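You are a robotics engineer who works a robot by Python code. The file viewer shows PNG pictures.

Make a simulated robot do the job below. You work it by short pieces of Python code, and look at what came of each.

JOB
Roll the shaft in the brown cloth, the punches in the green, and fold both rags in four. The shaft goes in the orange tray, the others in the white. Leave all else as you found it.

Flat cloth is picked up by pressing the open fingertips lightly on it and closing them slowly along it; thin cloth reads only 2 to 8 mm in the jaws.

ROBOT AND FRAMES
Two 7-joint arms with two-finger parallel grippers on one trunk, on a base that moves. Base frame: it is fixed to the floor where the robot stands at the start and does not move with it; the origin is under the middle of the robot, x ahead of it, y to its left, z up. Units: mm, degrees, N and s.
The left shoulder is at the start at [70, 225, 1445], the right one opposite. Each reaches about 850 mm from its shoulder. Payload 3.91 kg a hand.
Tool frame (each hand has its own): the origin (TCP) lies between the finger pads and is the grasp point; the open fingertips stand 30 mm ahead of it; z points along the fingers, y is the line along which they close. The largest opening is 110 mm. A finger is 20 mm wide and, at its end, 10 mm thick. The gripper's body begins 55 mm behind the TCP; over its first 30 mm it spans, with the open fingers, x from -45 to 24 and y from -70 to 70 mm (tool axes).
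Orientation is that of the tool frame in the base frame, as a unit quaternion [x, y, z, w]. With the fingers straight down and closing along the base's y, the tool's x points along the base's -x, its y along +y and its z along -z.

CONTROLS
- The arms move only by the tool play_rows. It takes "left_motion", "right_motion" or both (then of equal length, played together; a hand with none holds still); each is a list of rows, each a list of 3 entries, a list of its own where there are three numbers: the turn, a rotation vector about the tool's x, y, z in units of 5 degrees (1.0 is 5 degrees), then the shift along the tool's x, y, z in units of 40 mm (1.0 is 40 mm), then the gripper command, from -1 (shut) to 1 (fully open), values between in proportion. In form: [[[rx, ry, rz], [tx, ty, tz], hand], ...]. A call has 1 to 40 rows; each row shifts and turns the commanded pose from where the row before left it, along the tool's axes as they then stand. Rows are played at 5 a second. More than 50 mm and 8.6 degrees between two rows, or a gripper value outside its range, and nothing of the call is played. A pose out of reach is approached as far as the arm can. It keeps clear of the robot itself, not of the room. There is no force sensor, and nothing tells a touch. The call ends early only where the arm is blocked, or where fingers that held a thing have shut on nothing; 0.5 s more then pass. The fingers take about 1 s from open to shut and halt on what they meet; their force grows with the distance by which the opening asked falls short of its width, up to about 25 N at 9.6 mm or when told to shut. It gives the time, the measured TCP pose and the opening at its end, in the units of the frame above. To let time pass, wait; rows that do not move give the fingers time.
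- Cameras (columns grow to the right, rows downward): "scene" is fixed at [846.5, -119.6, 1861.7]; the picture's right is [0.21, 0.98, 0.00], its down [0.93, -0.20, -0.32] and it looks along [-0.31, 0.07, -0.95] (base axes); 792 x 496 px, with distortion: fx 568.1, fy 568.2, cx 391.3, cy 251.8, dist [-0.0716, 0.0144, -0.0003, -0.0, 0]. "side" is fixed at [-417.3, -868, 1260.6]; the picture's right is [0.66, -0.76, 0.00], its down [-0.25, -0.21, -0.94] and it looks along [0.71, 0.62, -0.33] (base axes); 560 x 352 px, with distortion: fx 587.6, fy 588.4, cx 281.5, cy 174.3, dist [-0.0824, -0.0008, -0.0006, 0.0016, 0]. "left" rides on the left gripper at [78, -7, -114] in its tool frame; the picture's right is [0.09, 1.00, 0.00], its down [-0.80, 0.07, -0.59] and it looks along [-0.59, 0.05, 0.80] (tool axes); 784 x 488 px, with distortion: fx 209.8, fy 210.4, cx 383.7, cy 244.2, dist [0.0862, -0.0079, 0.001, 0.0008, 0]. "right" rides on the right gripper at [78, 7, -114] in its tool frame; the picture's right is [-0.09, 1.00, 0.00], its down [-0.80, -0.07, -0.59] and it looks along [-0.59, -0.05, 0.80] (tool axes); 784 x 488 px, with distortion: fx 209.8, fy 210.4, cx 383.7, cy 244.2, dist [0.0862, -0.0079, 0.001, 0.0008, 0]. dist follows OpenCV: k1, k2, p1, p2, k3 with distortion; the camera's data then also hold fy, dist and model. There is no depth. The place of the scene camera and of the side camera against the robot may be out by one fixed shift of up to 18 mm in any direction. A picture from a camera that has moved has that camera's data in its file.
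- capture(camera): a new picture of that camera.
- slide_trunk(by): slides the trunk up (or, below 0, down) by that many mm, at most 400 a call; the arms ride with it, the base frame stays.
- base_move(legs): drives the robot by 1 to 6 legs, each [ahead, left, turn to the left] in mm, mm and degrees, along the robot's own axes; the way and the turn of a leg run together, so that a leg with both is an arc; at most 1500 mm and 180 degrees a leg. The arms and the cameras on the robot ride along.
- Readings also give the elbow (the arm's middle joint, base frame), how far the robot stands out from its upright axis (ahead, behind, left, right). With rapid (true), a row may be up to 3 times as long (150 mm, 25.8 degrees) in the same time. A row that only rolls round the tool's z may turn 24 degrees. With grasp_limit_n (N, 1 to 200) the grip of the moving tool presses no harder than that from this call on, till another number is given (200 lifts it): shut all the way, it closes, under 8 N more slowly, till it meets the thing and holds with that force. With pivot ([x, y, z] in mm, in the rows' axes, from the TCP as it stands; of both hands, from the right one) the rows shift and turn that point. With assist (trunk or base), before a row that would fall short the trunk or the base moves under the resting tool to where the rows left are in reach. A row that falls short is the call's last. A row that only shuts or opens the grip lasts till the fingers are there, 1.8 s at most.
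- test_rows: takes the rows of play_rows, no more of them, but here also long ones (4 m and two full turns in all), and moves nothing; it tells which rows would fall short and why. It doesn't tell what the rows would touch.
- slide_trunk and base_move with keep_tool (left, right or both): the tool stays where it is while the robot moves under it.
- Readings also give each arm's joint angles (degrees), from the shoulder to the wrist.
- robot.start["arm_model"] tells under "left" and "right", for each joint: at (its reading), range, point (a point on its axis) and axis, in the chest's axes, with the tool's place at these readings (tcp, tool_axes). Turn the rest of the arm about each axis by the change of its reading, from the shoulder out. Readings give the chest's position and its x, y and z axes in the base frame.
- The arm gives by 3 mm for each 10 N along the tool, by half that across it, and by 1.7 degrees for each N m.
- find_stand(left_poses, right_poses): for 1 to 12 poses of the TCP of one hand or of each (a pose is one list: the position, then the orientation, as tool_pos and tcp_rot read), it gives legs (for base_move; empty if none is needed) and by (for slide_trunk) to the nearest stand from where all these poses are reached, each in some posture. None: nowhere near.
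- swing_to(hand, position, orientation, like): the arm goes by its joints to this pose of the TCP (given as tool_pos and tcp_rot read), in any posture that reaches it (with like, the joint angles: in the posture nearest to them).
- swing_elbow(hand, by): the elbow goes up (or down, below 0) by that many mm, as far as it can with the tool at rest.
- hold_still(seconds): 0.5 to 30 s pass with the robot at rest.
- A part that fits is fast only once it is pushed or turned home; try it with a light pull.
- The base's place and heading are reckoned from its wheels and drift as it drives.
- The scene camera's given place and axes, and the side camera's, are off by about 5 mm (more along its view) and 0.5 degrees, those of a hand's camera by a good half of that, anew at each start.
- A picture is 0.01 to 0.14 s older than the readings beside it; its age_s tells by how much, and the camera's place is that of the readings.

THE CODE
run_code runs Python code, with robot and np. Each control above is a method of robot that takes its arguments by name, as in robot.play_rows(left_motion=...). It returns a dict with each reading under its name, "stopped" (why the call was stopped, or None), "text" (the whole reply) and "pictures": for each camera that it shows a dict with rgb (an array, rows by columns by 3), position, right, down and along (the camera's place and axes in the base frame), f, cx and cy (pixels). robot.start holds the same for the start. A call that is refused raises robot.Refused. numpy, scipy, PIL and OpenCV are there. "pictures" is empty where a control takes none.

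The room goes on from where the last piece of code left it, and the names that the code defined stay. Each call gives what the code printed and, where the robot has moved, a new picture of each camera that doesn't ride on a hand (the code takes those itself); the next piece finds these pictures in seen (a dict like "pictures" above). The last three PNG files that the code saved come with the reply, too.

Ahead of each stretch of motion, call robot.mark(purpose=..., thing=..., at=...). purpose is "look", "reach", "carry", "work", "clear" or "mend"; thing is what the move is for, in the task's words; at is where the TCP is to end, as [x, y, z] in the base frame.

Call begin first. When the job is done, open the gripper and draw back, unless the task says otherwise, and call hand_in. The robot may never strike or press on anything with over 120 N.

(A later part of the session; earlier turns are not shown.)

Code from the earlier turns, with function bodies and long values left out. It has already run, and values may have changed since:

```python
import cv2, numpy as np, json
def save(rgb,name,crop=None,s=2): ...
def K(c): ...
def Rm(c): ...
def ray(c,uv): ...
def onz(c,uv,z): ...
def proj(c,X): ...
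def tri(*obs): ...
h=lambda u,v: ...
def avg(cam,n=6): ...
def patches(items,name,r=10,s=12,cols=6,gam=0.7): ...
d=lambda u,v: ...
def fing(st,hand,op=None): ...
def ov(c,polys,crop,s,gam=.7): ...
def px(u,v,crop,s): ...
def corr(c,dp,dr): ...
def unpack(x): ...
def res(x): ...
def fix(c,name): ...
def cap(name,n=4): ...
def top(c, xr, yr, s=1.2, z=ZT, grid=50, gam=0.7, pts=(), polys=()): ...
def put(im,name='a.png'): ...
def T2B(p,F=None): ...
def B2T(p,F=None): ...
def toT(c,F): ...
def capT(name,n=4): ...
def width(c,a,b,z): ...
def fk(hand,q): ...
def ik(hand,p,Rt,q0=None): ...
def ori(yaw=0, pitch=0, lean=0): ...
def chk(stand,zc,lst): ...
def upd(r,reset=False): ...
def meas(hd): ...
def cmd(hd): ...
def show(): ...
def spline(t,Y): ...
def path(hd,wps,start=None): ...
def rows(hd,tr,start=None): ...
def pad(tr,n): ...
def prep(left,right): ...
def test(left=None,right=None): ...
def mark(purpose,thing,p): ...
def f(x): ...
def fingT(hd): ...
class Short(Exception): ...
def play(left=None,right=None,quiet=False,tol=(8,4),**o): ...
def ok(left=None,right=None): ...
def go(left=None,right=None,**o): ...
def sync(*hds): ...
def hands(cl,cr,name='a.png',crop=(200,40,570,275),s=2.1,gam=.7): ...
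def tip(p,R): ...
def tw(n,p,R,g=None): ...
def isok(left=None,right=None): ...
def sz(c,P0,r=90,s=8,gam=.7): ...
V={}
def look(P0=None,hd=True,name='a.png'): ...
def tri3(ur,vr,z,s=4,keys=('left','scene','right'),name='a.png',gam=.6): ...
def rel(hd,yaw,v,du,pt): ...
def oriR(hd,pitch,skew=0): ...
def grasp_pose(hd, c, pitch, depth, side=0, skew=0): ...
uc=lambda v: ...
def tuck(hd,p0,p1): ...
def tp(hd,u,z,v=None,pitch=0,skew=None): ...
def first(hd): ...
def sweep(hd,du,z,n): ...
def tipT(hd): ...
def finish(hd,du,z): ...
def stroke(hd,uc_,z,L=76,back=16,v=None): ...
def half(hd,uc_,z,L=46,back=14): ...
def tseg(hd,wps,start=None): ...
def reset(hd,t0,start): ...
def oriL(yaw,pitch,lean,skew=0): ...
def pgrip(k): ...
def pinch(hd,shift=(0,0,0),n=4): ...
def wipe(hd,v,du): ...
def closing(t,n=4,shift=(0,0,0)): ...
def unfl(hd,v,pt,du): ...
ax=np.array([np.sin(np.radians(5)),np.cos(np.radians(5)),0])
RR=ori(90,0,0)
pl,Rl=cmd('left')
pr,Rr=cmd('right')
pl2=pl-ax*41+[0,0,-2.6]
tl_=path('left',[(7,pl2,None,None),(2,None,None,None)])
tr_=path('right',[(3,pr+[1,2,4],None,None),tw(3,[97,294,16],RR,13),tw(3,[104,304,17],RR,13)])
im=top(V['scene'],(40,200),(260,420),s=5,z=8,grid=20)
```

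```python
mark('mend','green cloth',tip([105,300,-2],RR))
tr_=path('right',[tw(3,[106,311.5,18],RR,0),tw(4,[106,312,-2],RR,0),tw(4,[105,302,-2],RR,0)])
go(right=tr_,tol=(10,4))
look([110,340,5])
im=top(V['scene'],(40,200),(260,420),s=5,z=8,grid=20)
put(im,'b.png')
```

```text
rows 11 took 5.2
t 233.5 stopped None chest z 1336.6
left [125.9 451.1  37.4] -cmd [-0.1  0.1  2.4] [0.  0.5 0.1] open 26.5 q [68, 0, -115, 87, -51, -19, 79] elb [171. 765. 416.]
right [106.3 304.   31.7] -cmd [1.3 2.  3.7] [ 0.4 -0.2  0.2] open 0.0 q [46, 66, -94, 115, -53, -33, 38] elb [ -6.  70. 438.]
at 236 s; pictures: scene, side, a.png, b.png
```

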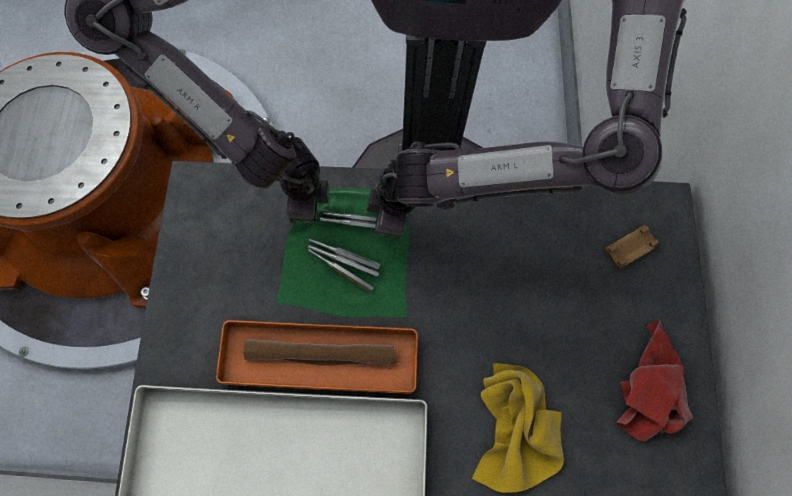

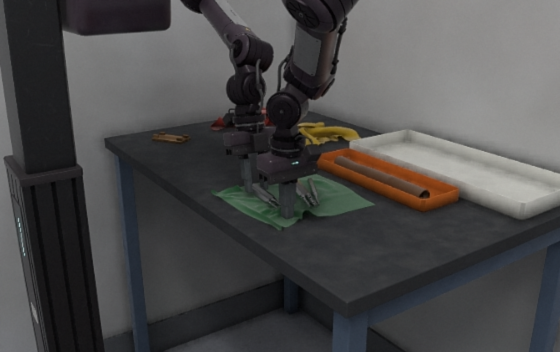

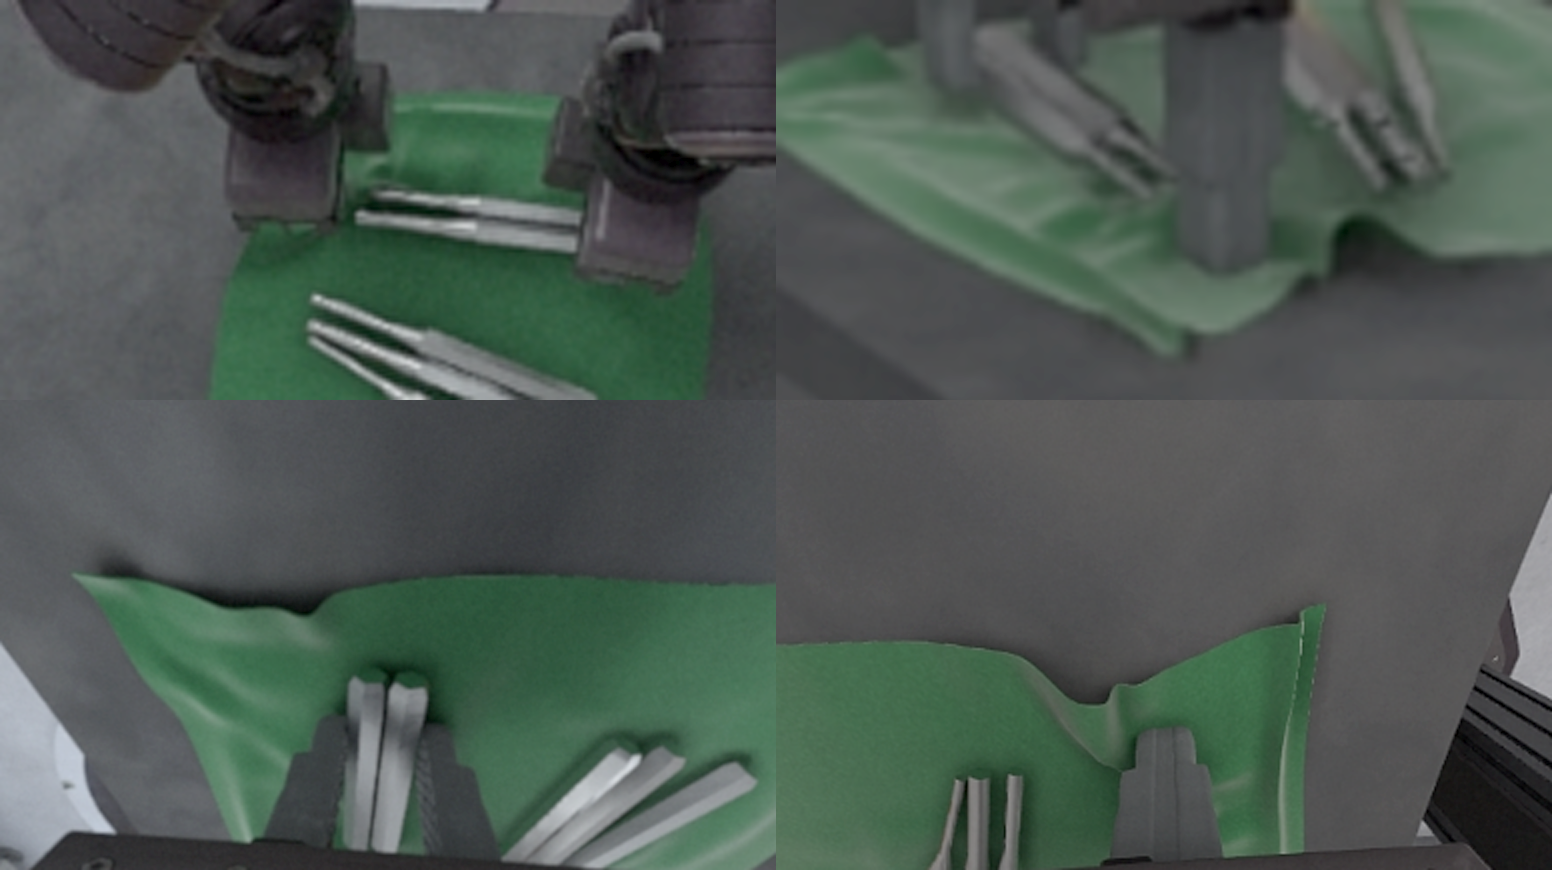

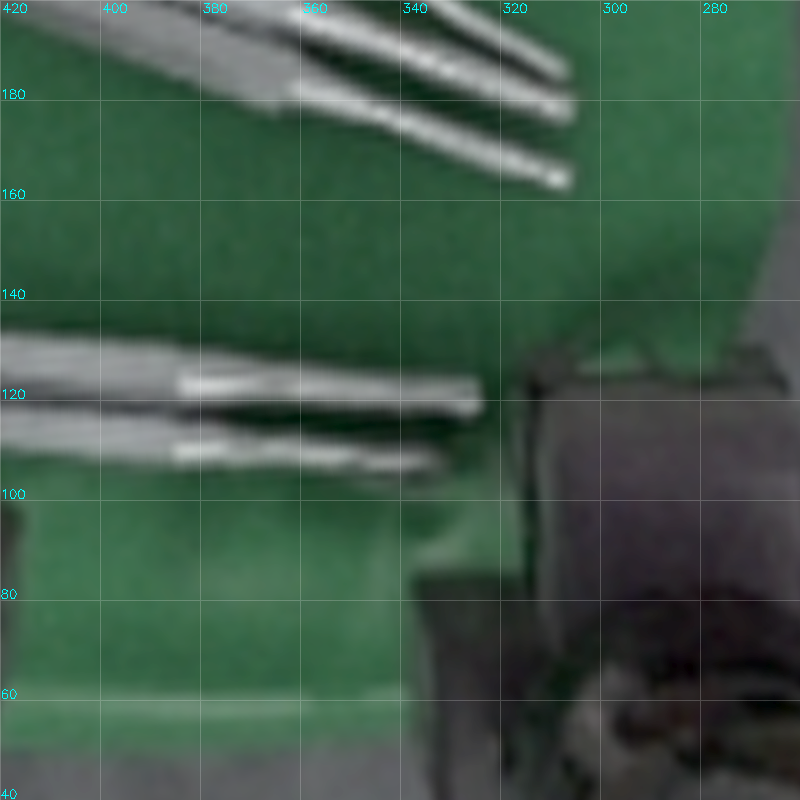

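```python
def zoom(c,P,half,s,gam=.7,pts=()):
    q=np.array(proj(c,np.array(P,float))).ravel()[:2]
    x0,y0=int(q[0]-half[0]),int(q[1]-half[1])
    M=np.array([[s,0,-s*x0+(s-1)/2],[0,s,-s*y0+(s-1)/2]],float)
    im=cv2.warpAffine(c['rgb'],M,(int(2*half[0]*s),int(2*half[1]*s)),flags=cv2.INTER_CUBIC)
    im=(255*(im/255.)**gam).astype(np.uint8).copy()
    for p in pts:
        q=np.array(proj(c,np.array(p,float))).ravel()[:2]
        cv2.circle(im,(int((q[0]-x0)*s+(s-1)/2),int((q[1]-y0)*s+(s-1)/2)),3,(255,0,255),-1)
    return im
S=capT('side',8);C=capT('scene',8)
pts=[[107,324,9],[120.5,324,9],[110,385,9]]
put(np.hstack([zoom(S,[107,330,9],(22,18),18,pts=pts),zoom(C,[107,330,9],(22,18),18,pts=pts)]),'b.png')
```

```text
at 240 s; pictures: b.png
```

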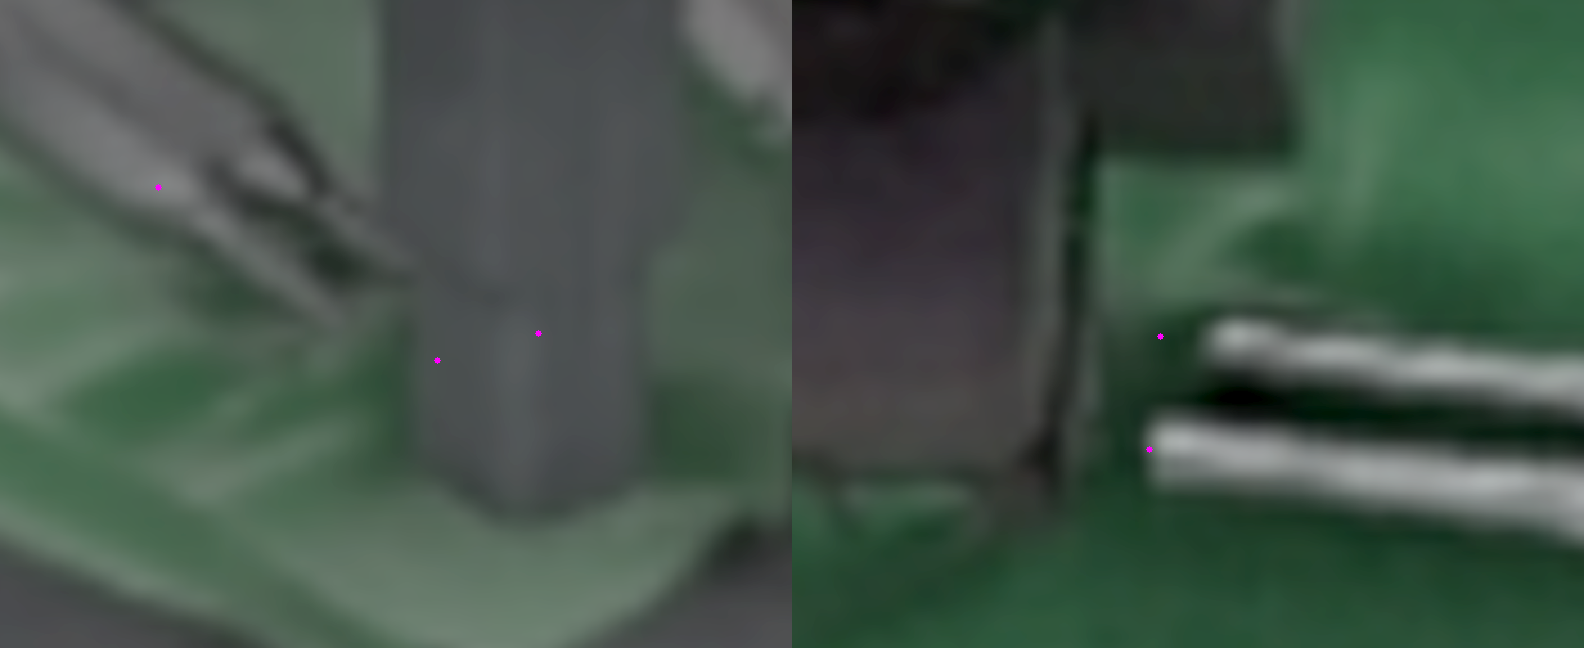

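```python
pl,Rl=cmd('left');pr,Rr=cmd('right')
mark('mend','punches',pl+ax*22)
tr_=path('right',[(2,pr+[1,2,-4.5],None,None),(8,None,None,None)])
tl_=path('left',[(2,pl+ax*2+[0,0,2],None,None),(8,pl+ax*22+[0,0,3],None,None)])
try:
    go(left=tl_,right=tr_,tol=(12,4))
except Short: print('short')
S=capT('side',4);C=capT('scene',4)
put(np.hstack([zoom(S,[107,340,9],(26,18),15),zoom(C,[107,340,9],(26,18),15)]),'b.png')
```

```text
rows 10 took 9.4
t 242.9 stopped None chest z 1336.6
left [127.5 468.7  41. ] -cmd [-0.5 -4.2  3. ] [-1.1  0.3  0.3] open 26.5 q [69, 4, -115, 92, -50, -20, 78] elb [173. 789. 419.]
right [108.2 309.   31.7] -cmd [2.2 5.  8.2] [ 1.  -0.4  0.3] open 0.0 q [46, 65, -94, 115, -53, -33, 38] elb [ -3.  71. 436.]
at 244 s; pictures: scene, side, b.png
```

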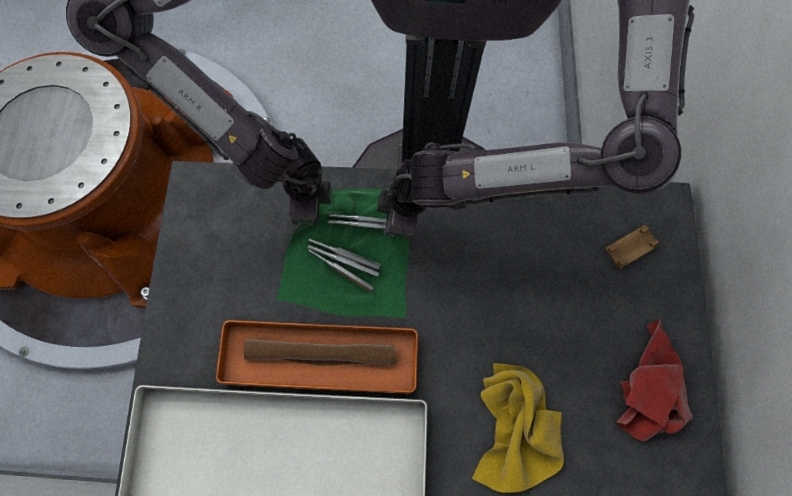

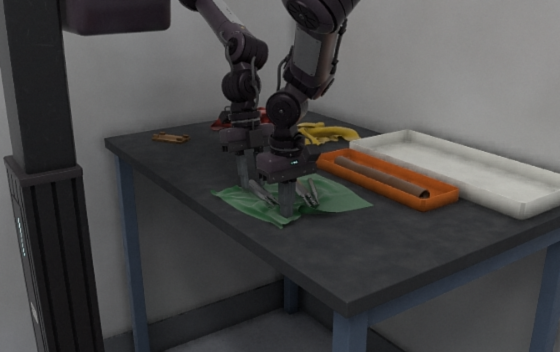

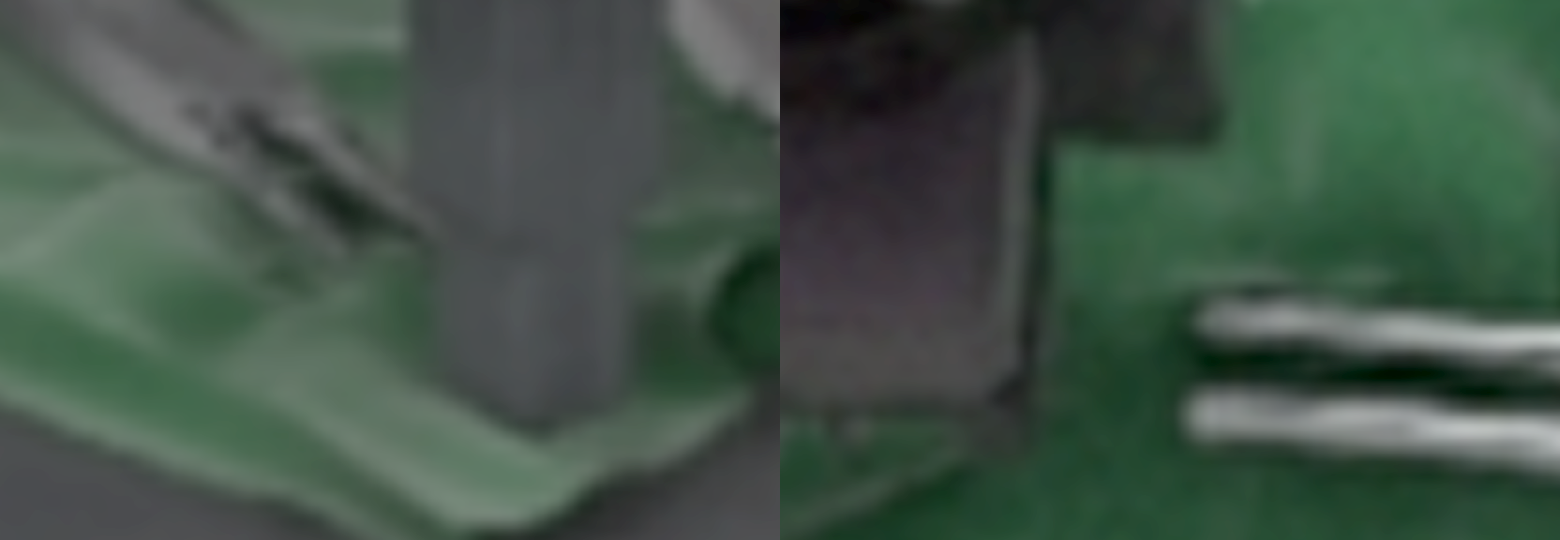

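```python
pl,Rl=cmd('left');pr,Rr=cmd('right')
RH=ori(90,0,8)
plA=np.array([126.0,449,39.5])
mark('mend','green cloth',tip([145,338,1.0],RH))
tl_=path('left',[(5,plA,None,None),(9,None,None,None)])
tr_=path('right',[(3,pr+[0.5,1,5],None,None),tw(3,[112,304,24],RR,0),tw(4,[144,336,24],RH,0),tw(4,[145,338,0.8],RH,0)])
go(left=tl_,right=tr_,tol=(12,4))
mark('mend','punches',plA+[-26,-7,0])
tl_=path('left',[(8,plA+[-26,-7,0],None,None)])
go(left=tl_,tol=(12,4))
look([110,340,5])
S=V['side'];C=V['scene']
put(np.hstack([zoom(S,[90,330,9],(32,22),12),zoom(C,[90,330,9],(32,22),12)]),'b.png')
```

```text
rows 14 took 4.6
t 247.5 stopped None chest z 1336.7
left [126.2 449.7  40.8] -cmd [0.2 0.7 1.3] [0.  0.3 0.1] open 26.2 q [68, 0, -114, 88, -52, -19, 79] elb [170. 766. 416.]
right [145.1 333.3  32.7] -cmd [ 0.1 -0.6  2.2] [-0.2  0.1  0.3] open 0.0 q [46, 62, -90, 110, -52, -24, 36] elb [  8.  79. 429.]
rows 8 took 2.1
t 249.6 stopped None chest z 1336.7
left [ 99.8 440.6  46.2] -cmd [-0.2 -1.4  6.7] [-0.2  0.3  0.2] open 0.0 q [67, -2, -115, 90, -53, -22, 83] elb [168. 758. 413.]
right [144.4 333.8  32.6] -cmd [-0.6 -0.   2.1] [-0.2  0.1  0.3] open 0.0 q [47, 62, -90, 110, -52, -24, 36] elb [  9.  80. 429.]
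at 252 s; pictures: scene, side, a.png, b.png
```

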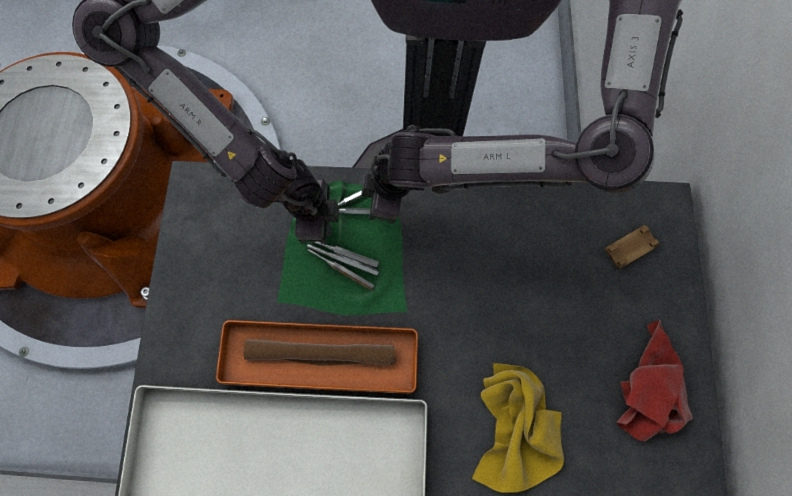

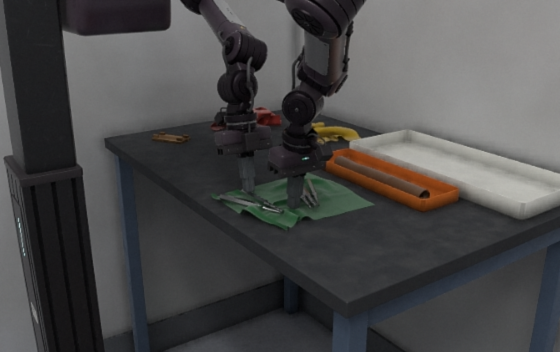

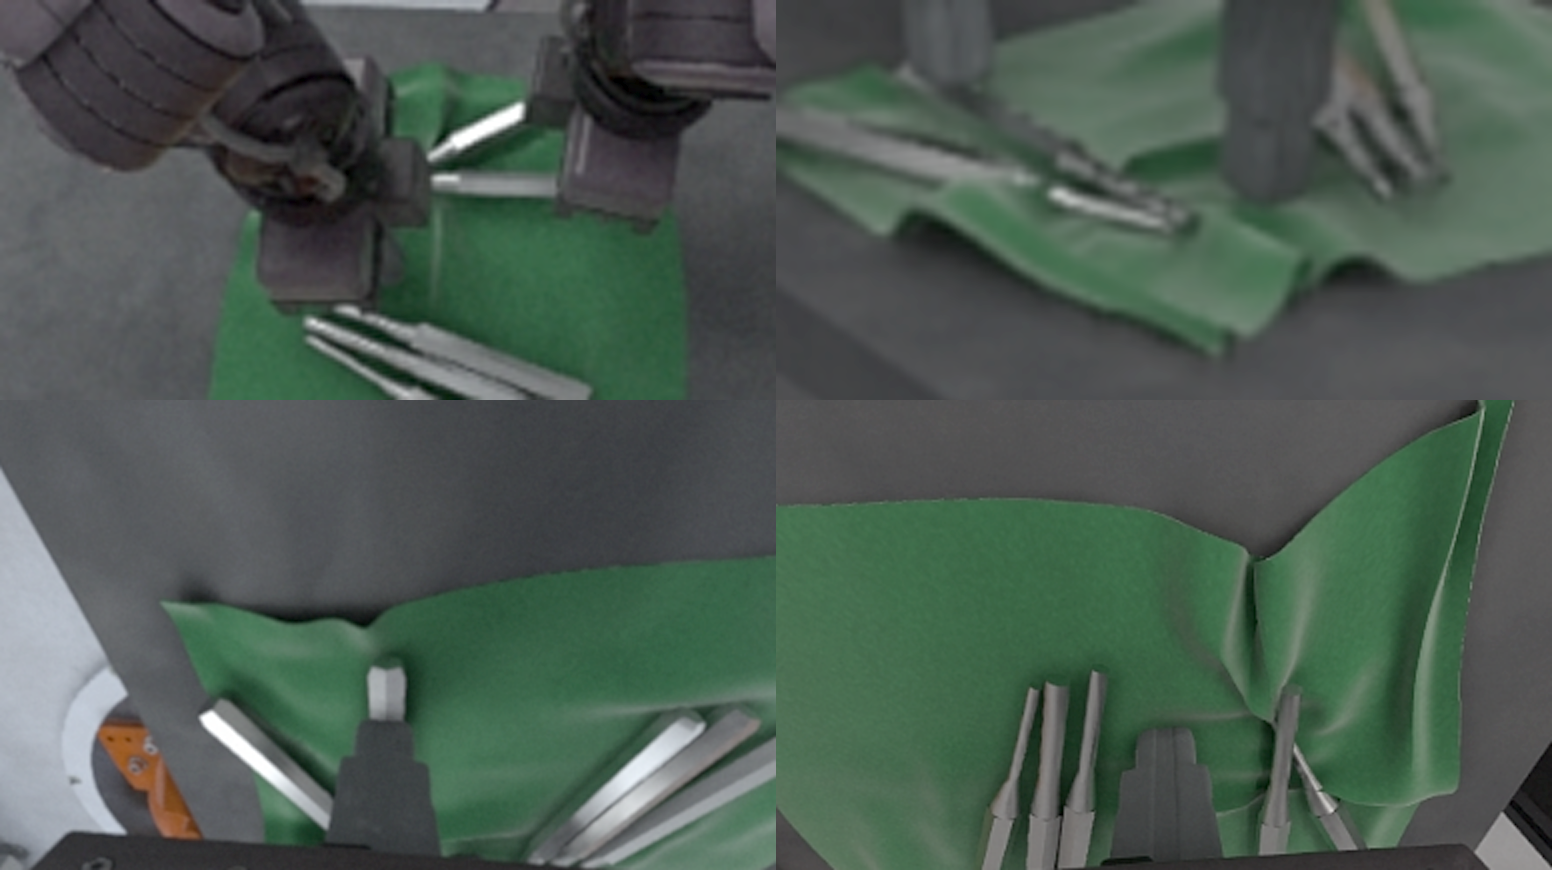

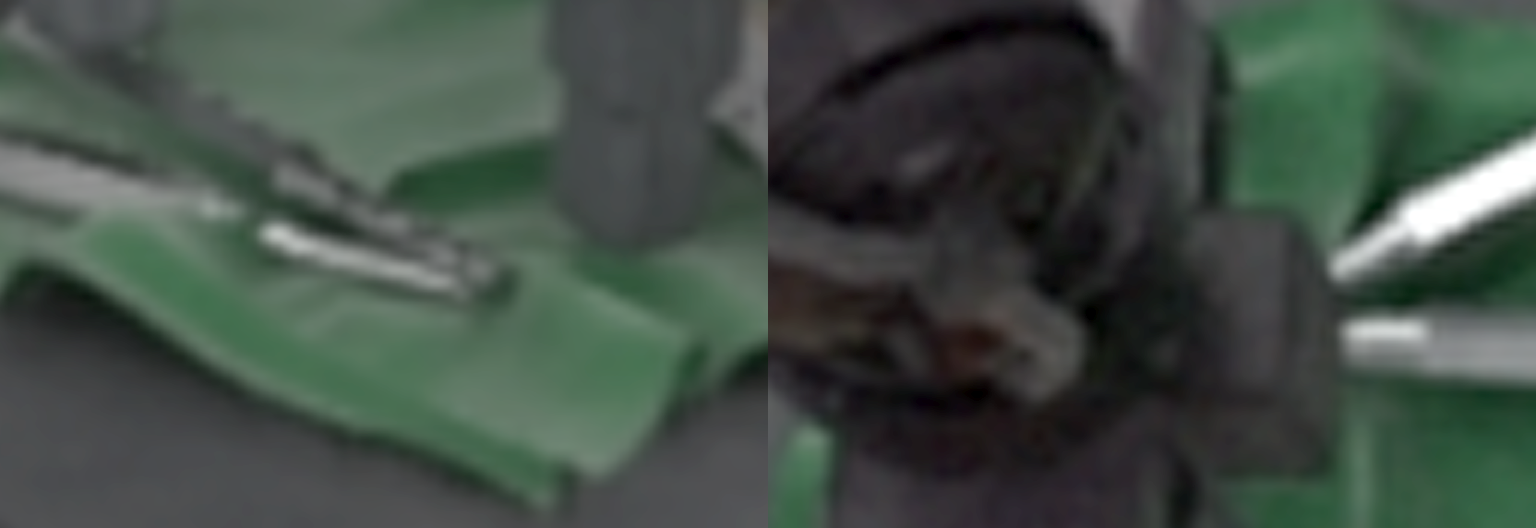

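```python
tri3((-20,200),(260,520),8,s=3,keys=('left','scene'),name='a.png')
put(top(V['right'],(20,200),(250,420),6,z=8,grid=20),'b.png')
put(ov(V['right'],[],(400,150,520,280),9),'c.png')
```

```text
at 252 s; pictures: a.png, b.png, c.png
```

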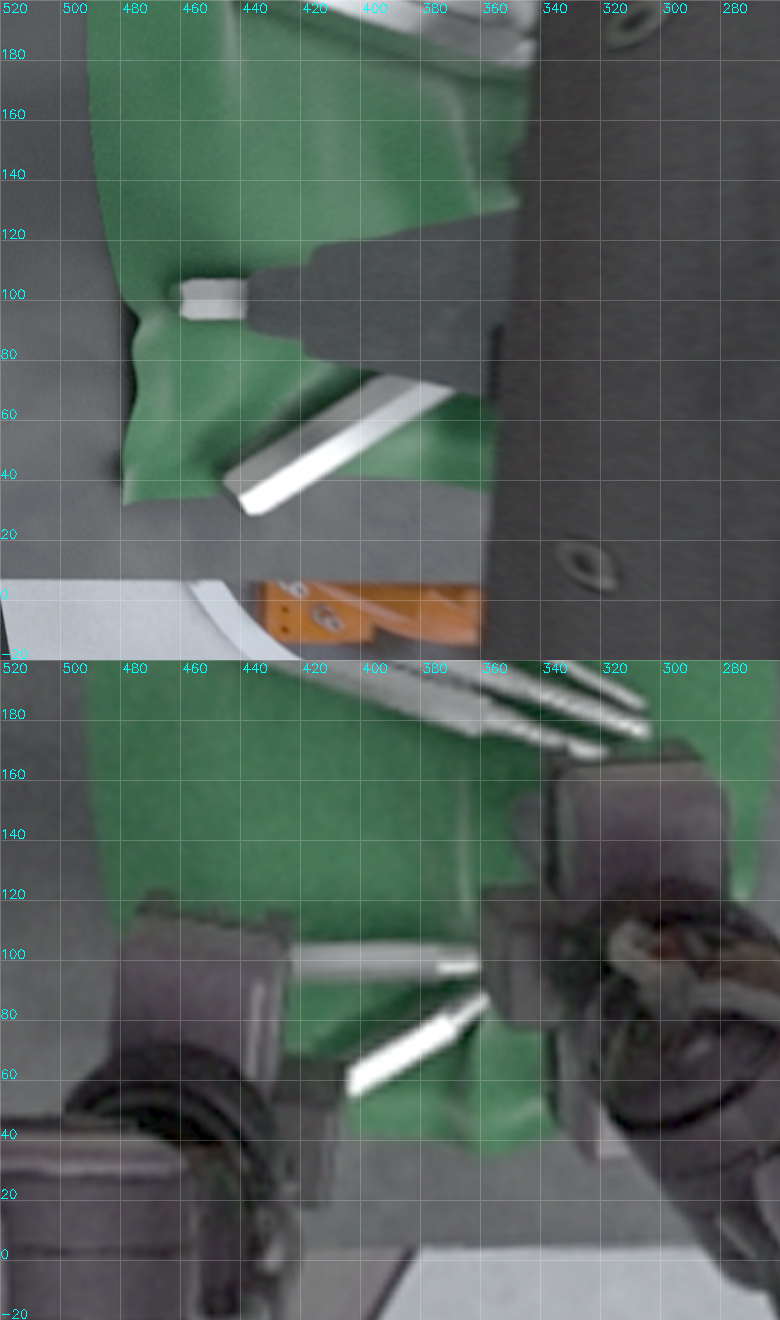

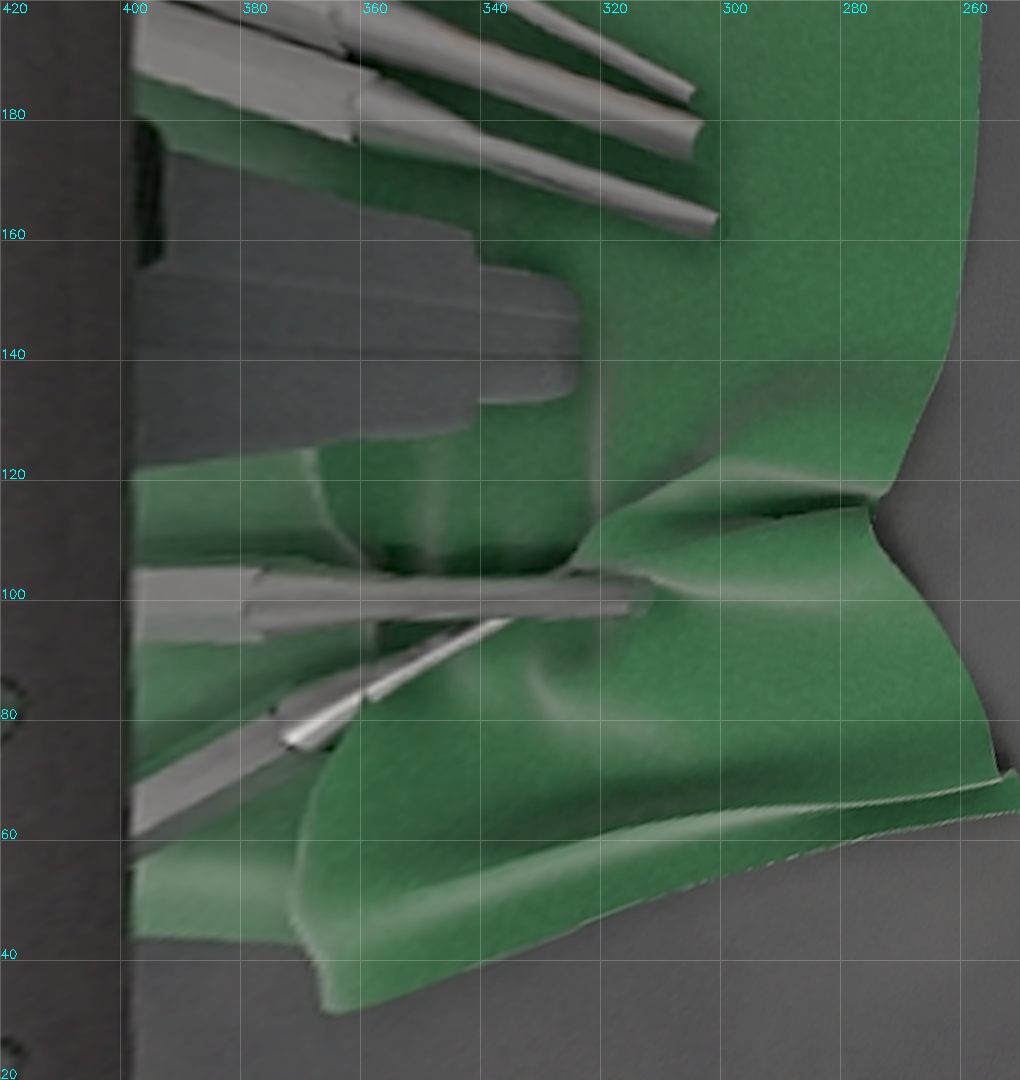

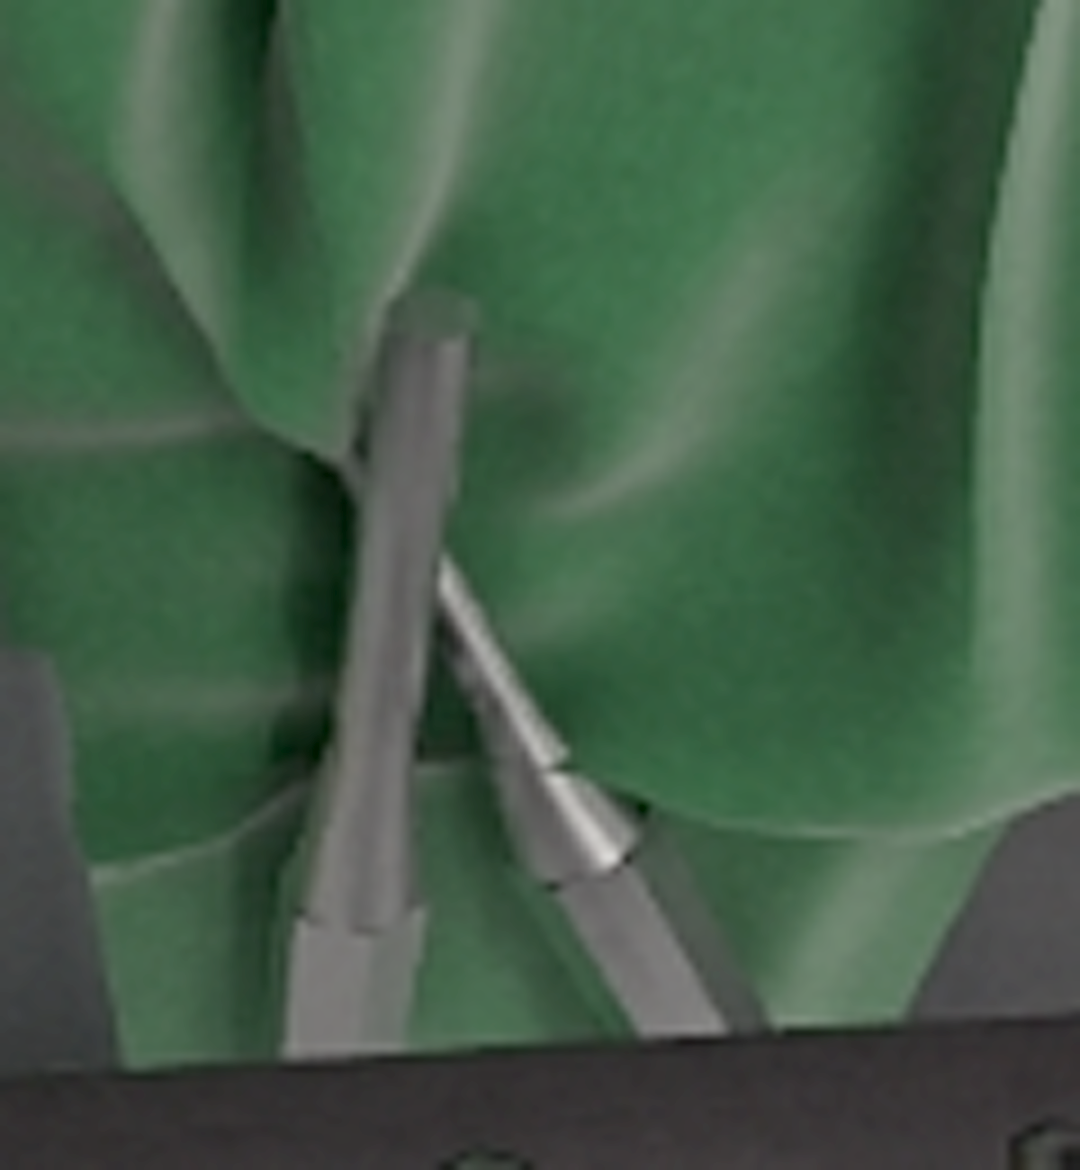

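```python
pl,Rl=cmd('left');pr,Rr=cmd('right')
a1=np.array([-np.sin(np.radians(31)),np.cos(np.radians(31)),0]);n1=np.array([a1[1],-a1[0],0])
RL1=oriL(-90,0,-14,31);RR1=oriL(90,0,0,31)
gl=np.array([54.5,411,5.6]);gr=np.array([120,295,0.0])
tl_=path('left',[(3,pl+[0,0,24],None,0),tw(7,gl+[0,0,30],RL1,27),tw(4,gl,RL1,27)])
tr_=path('right',[(3,pr+[0,-2,22],None,0),tw(7,gr+[0,0,28],RR1,30),tw(4,gr,RR1,30)])
print(isok(tl_,tr_))
mark('mend','punches',tip(gl,RL1))
go(left=tl_[:10],right=tr_[:10],tol=(12,4))
look([90,360,5])
tri3((0,180),(250,480),7,s=3,keys=('left','right'),name='b.png')
```

```text
True
rows 10 took 7.3
t 256.9 stopped None chest z 1337.4
left [ 50.9 418.3  66.7] -cmd [0.2 1.1 2. ] [-0.3  0.3  0.2] open 26.9 q [58, -5, -109, 95, -64, -42, 124] elb [143. 739. 373.]
right [120.4 294.3  57.9] -cmd [ 0.4 -0.7 -0.1] [-0.  -0.   0.3] open 29.9 q [52, 68, -95, 117, -58, -30, 10] elb [ -2.  65. 455.]
at 257 s; pictures: scene, side, a.png, b.png
```

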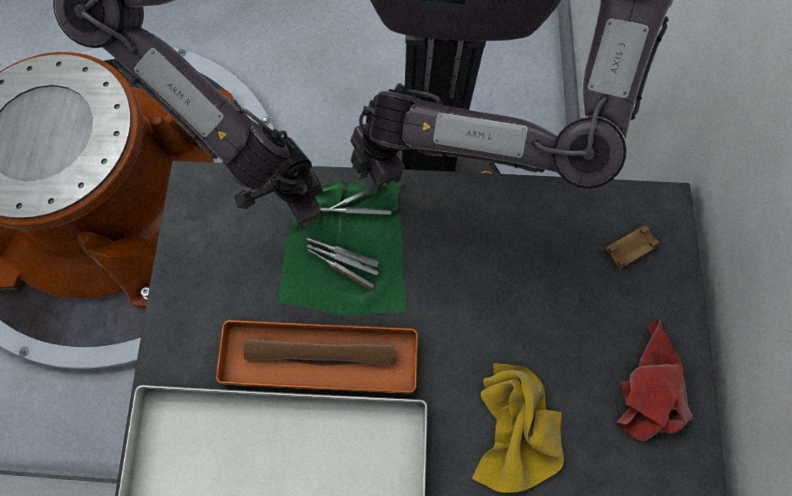

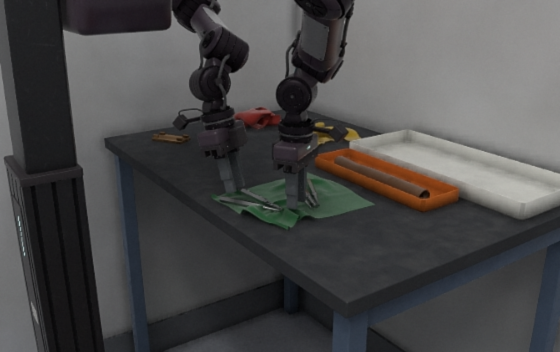

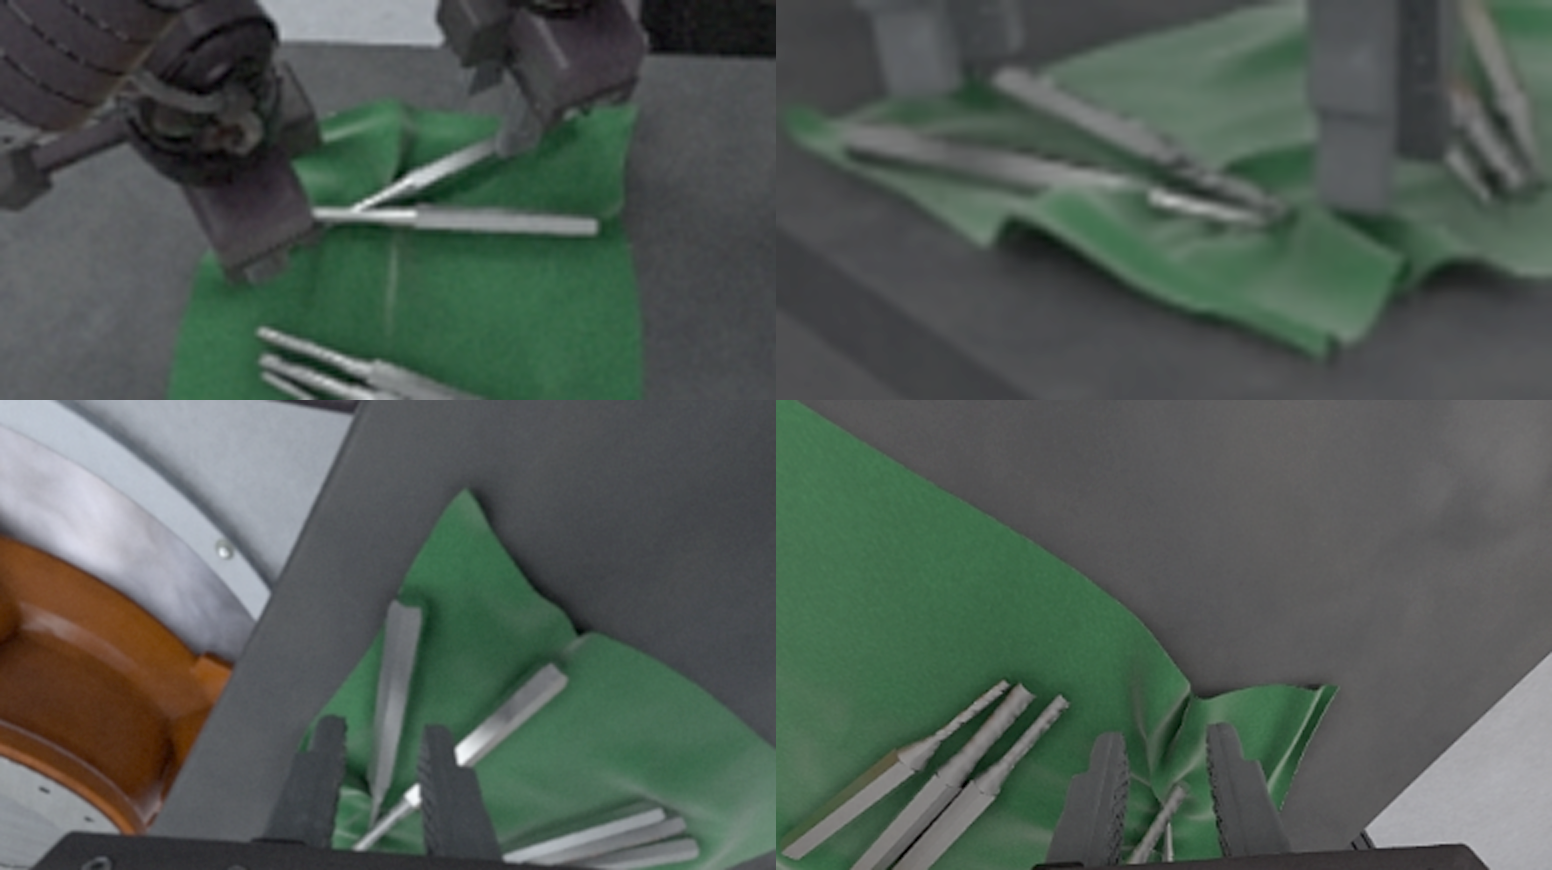

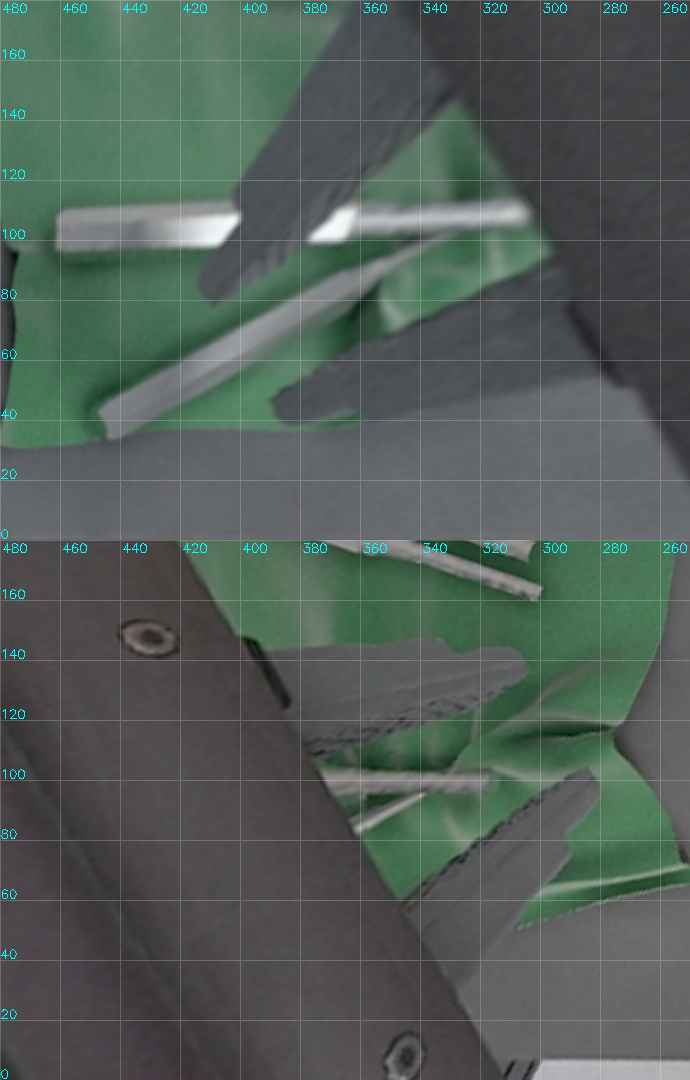

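```python
a1=np.array([-np.sin(np.radians(29.5)),np.cos(np.radians(29.5)),0]);n1=np.array([a1[1],-a1[0],0])
RL1=oriL(-90,0,-14,29.5)
gl=np.array([59.5,408,4.2]);gr=np.array([119,296,0.0])
tl_=path('left',[tw(4,gl,RL1,25)])
tr_=path('right',[tw(4,gr,RR1,30)])
tl_+=closing(tl_,4,a1*7.5)
tr_+=closing(tr_,4,(4,-6.5,0))
go(left=tl_,right=tr_,tol=(12,4))
look([90,360,5])
```

```text
rows 9 took 2.2
t 259.1 stopped None chest z 1337.7
left [ 52.2 421.7  35.1] -cmd [-0.   0.9  1.8] [ 0.1  0.5 -0.2] open 13.1 q [57, -5, -113, 91, -56, -41, 118] elb [140. 740. 368.]
right [123.4 290.1  31.8] -cmd [0.4 0.6 1.8] [0.4 0.1 0.4] open 2.8 q [50, 66, -96, 112, -53, -30, 5] elb [ -0.  70. 446.]
at 259 s; pictures: scene, side, a.png
```

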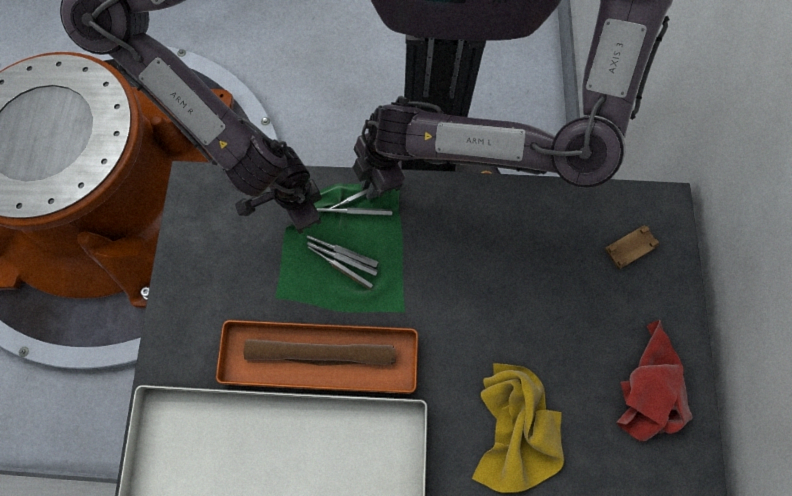

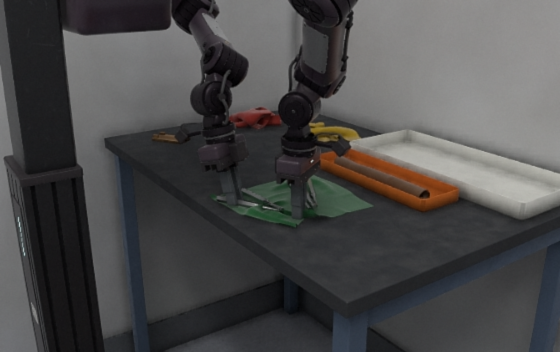

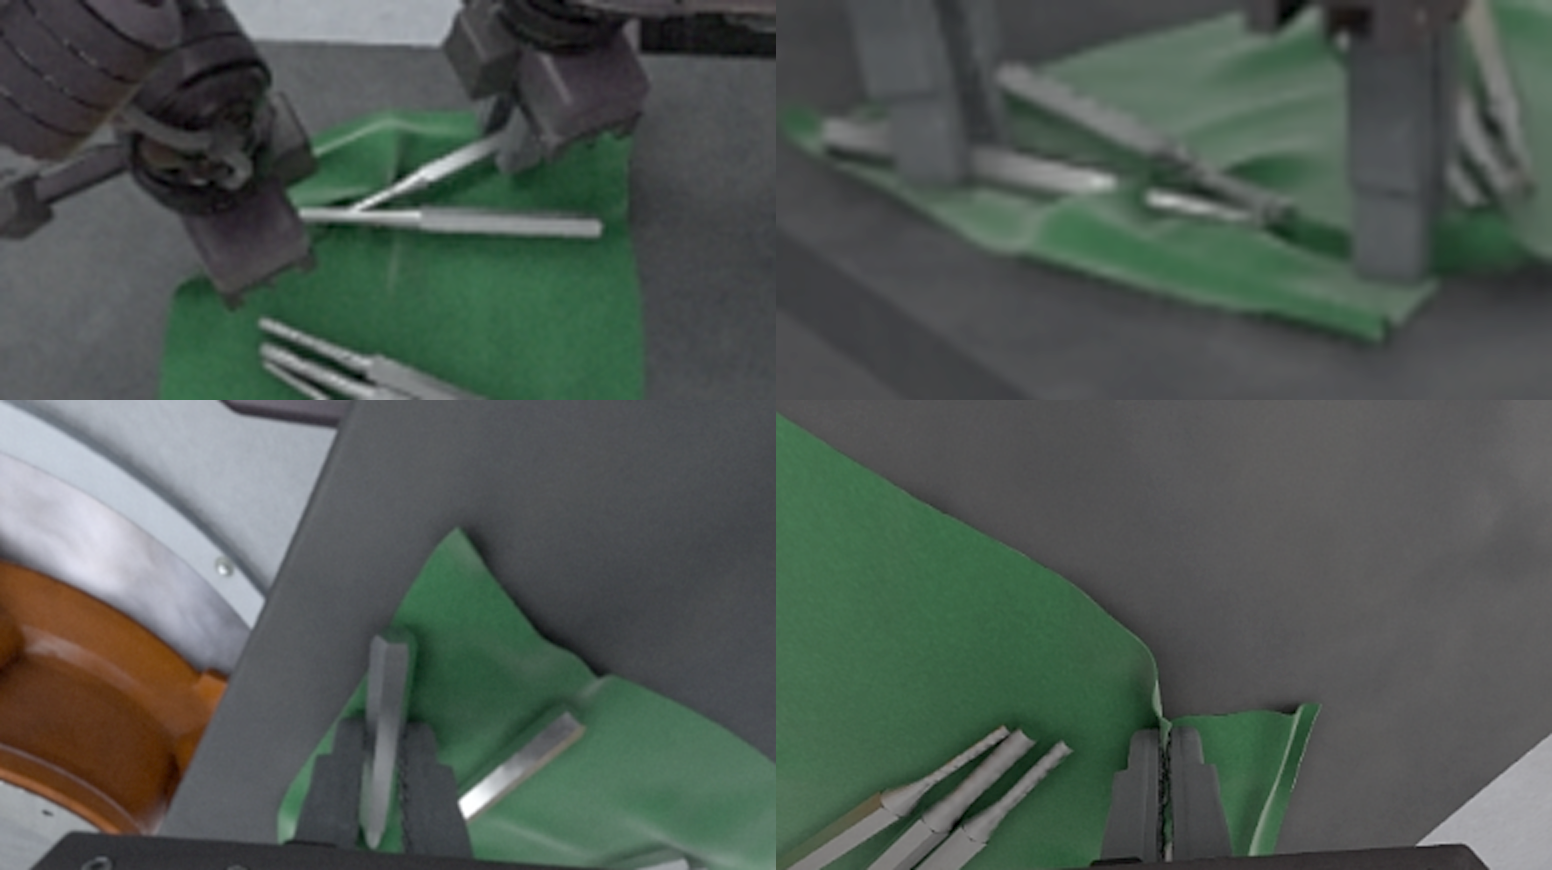

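```python
pl,Rl=cmd('left');pr,Rr=cmd('right')
mark('mend','punches',pl+a1*18)
tl_=path('left',[(2,pl+a1*3+[0,0,2],None,None),(7,pl+a1*18+[0,0,3],None,None)])
tr_=path('right',[(2,pr-a1*3+[0,0,3],None,None),(7,pr-a1*16+[0,0,4],None,None)])
try: go(left=tl_,right=tr_,tol=(14,5))
except Short: print('short')
look([90,360,5])
```

```text
rows 9 took 2.0
t 261.1 stopped None chest z 1337.7
left [ 46.2 431.5  39.1] -cmd [ 2.8 -5.   2.8] [-0.9 -0.1 -0. ] open 13.1 q [57, -3, -114, 95, -55, -43, 118] elb [141. 753. 368.]
right [127.1 281.1  34. ] -cmd [-3.8  5.6  0. ] [1.3 0.5 0.3] open 2.5 q [50, 68, -95, 112, -53, -27, 4] elb [ -5.  66. 451.]
at 261 s; pictures: scene, side, a.png
```

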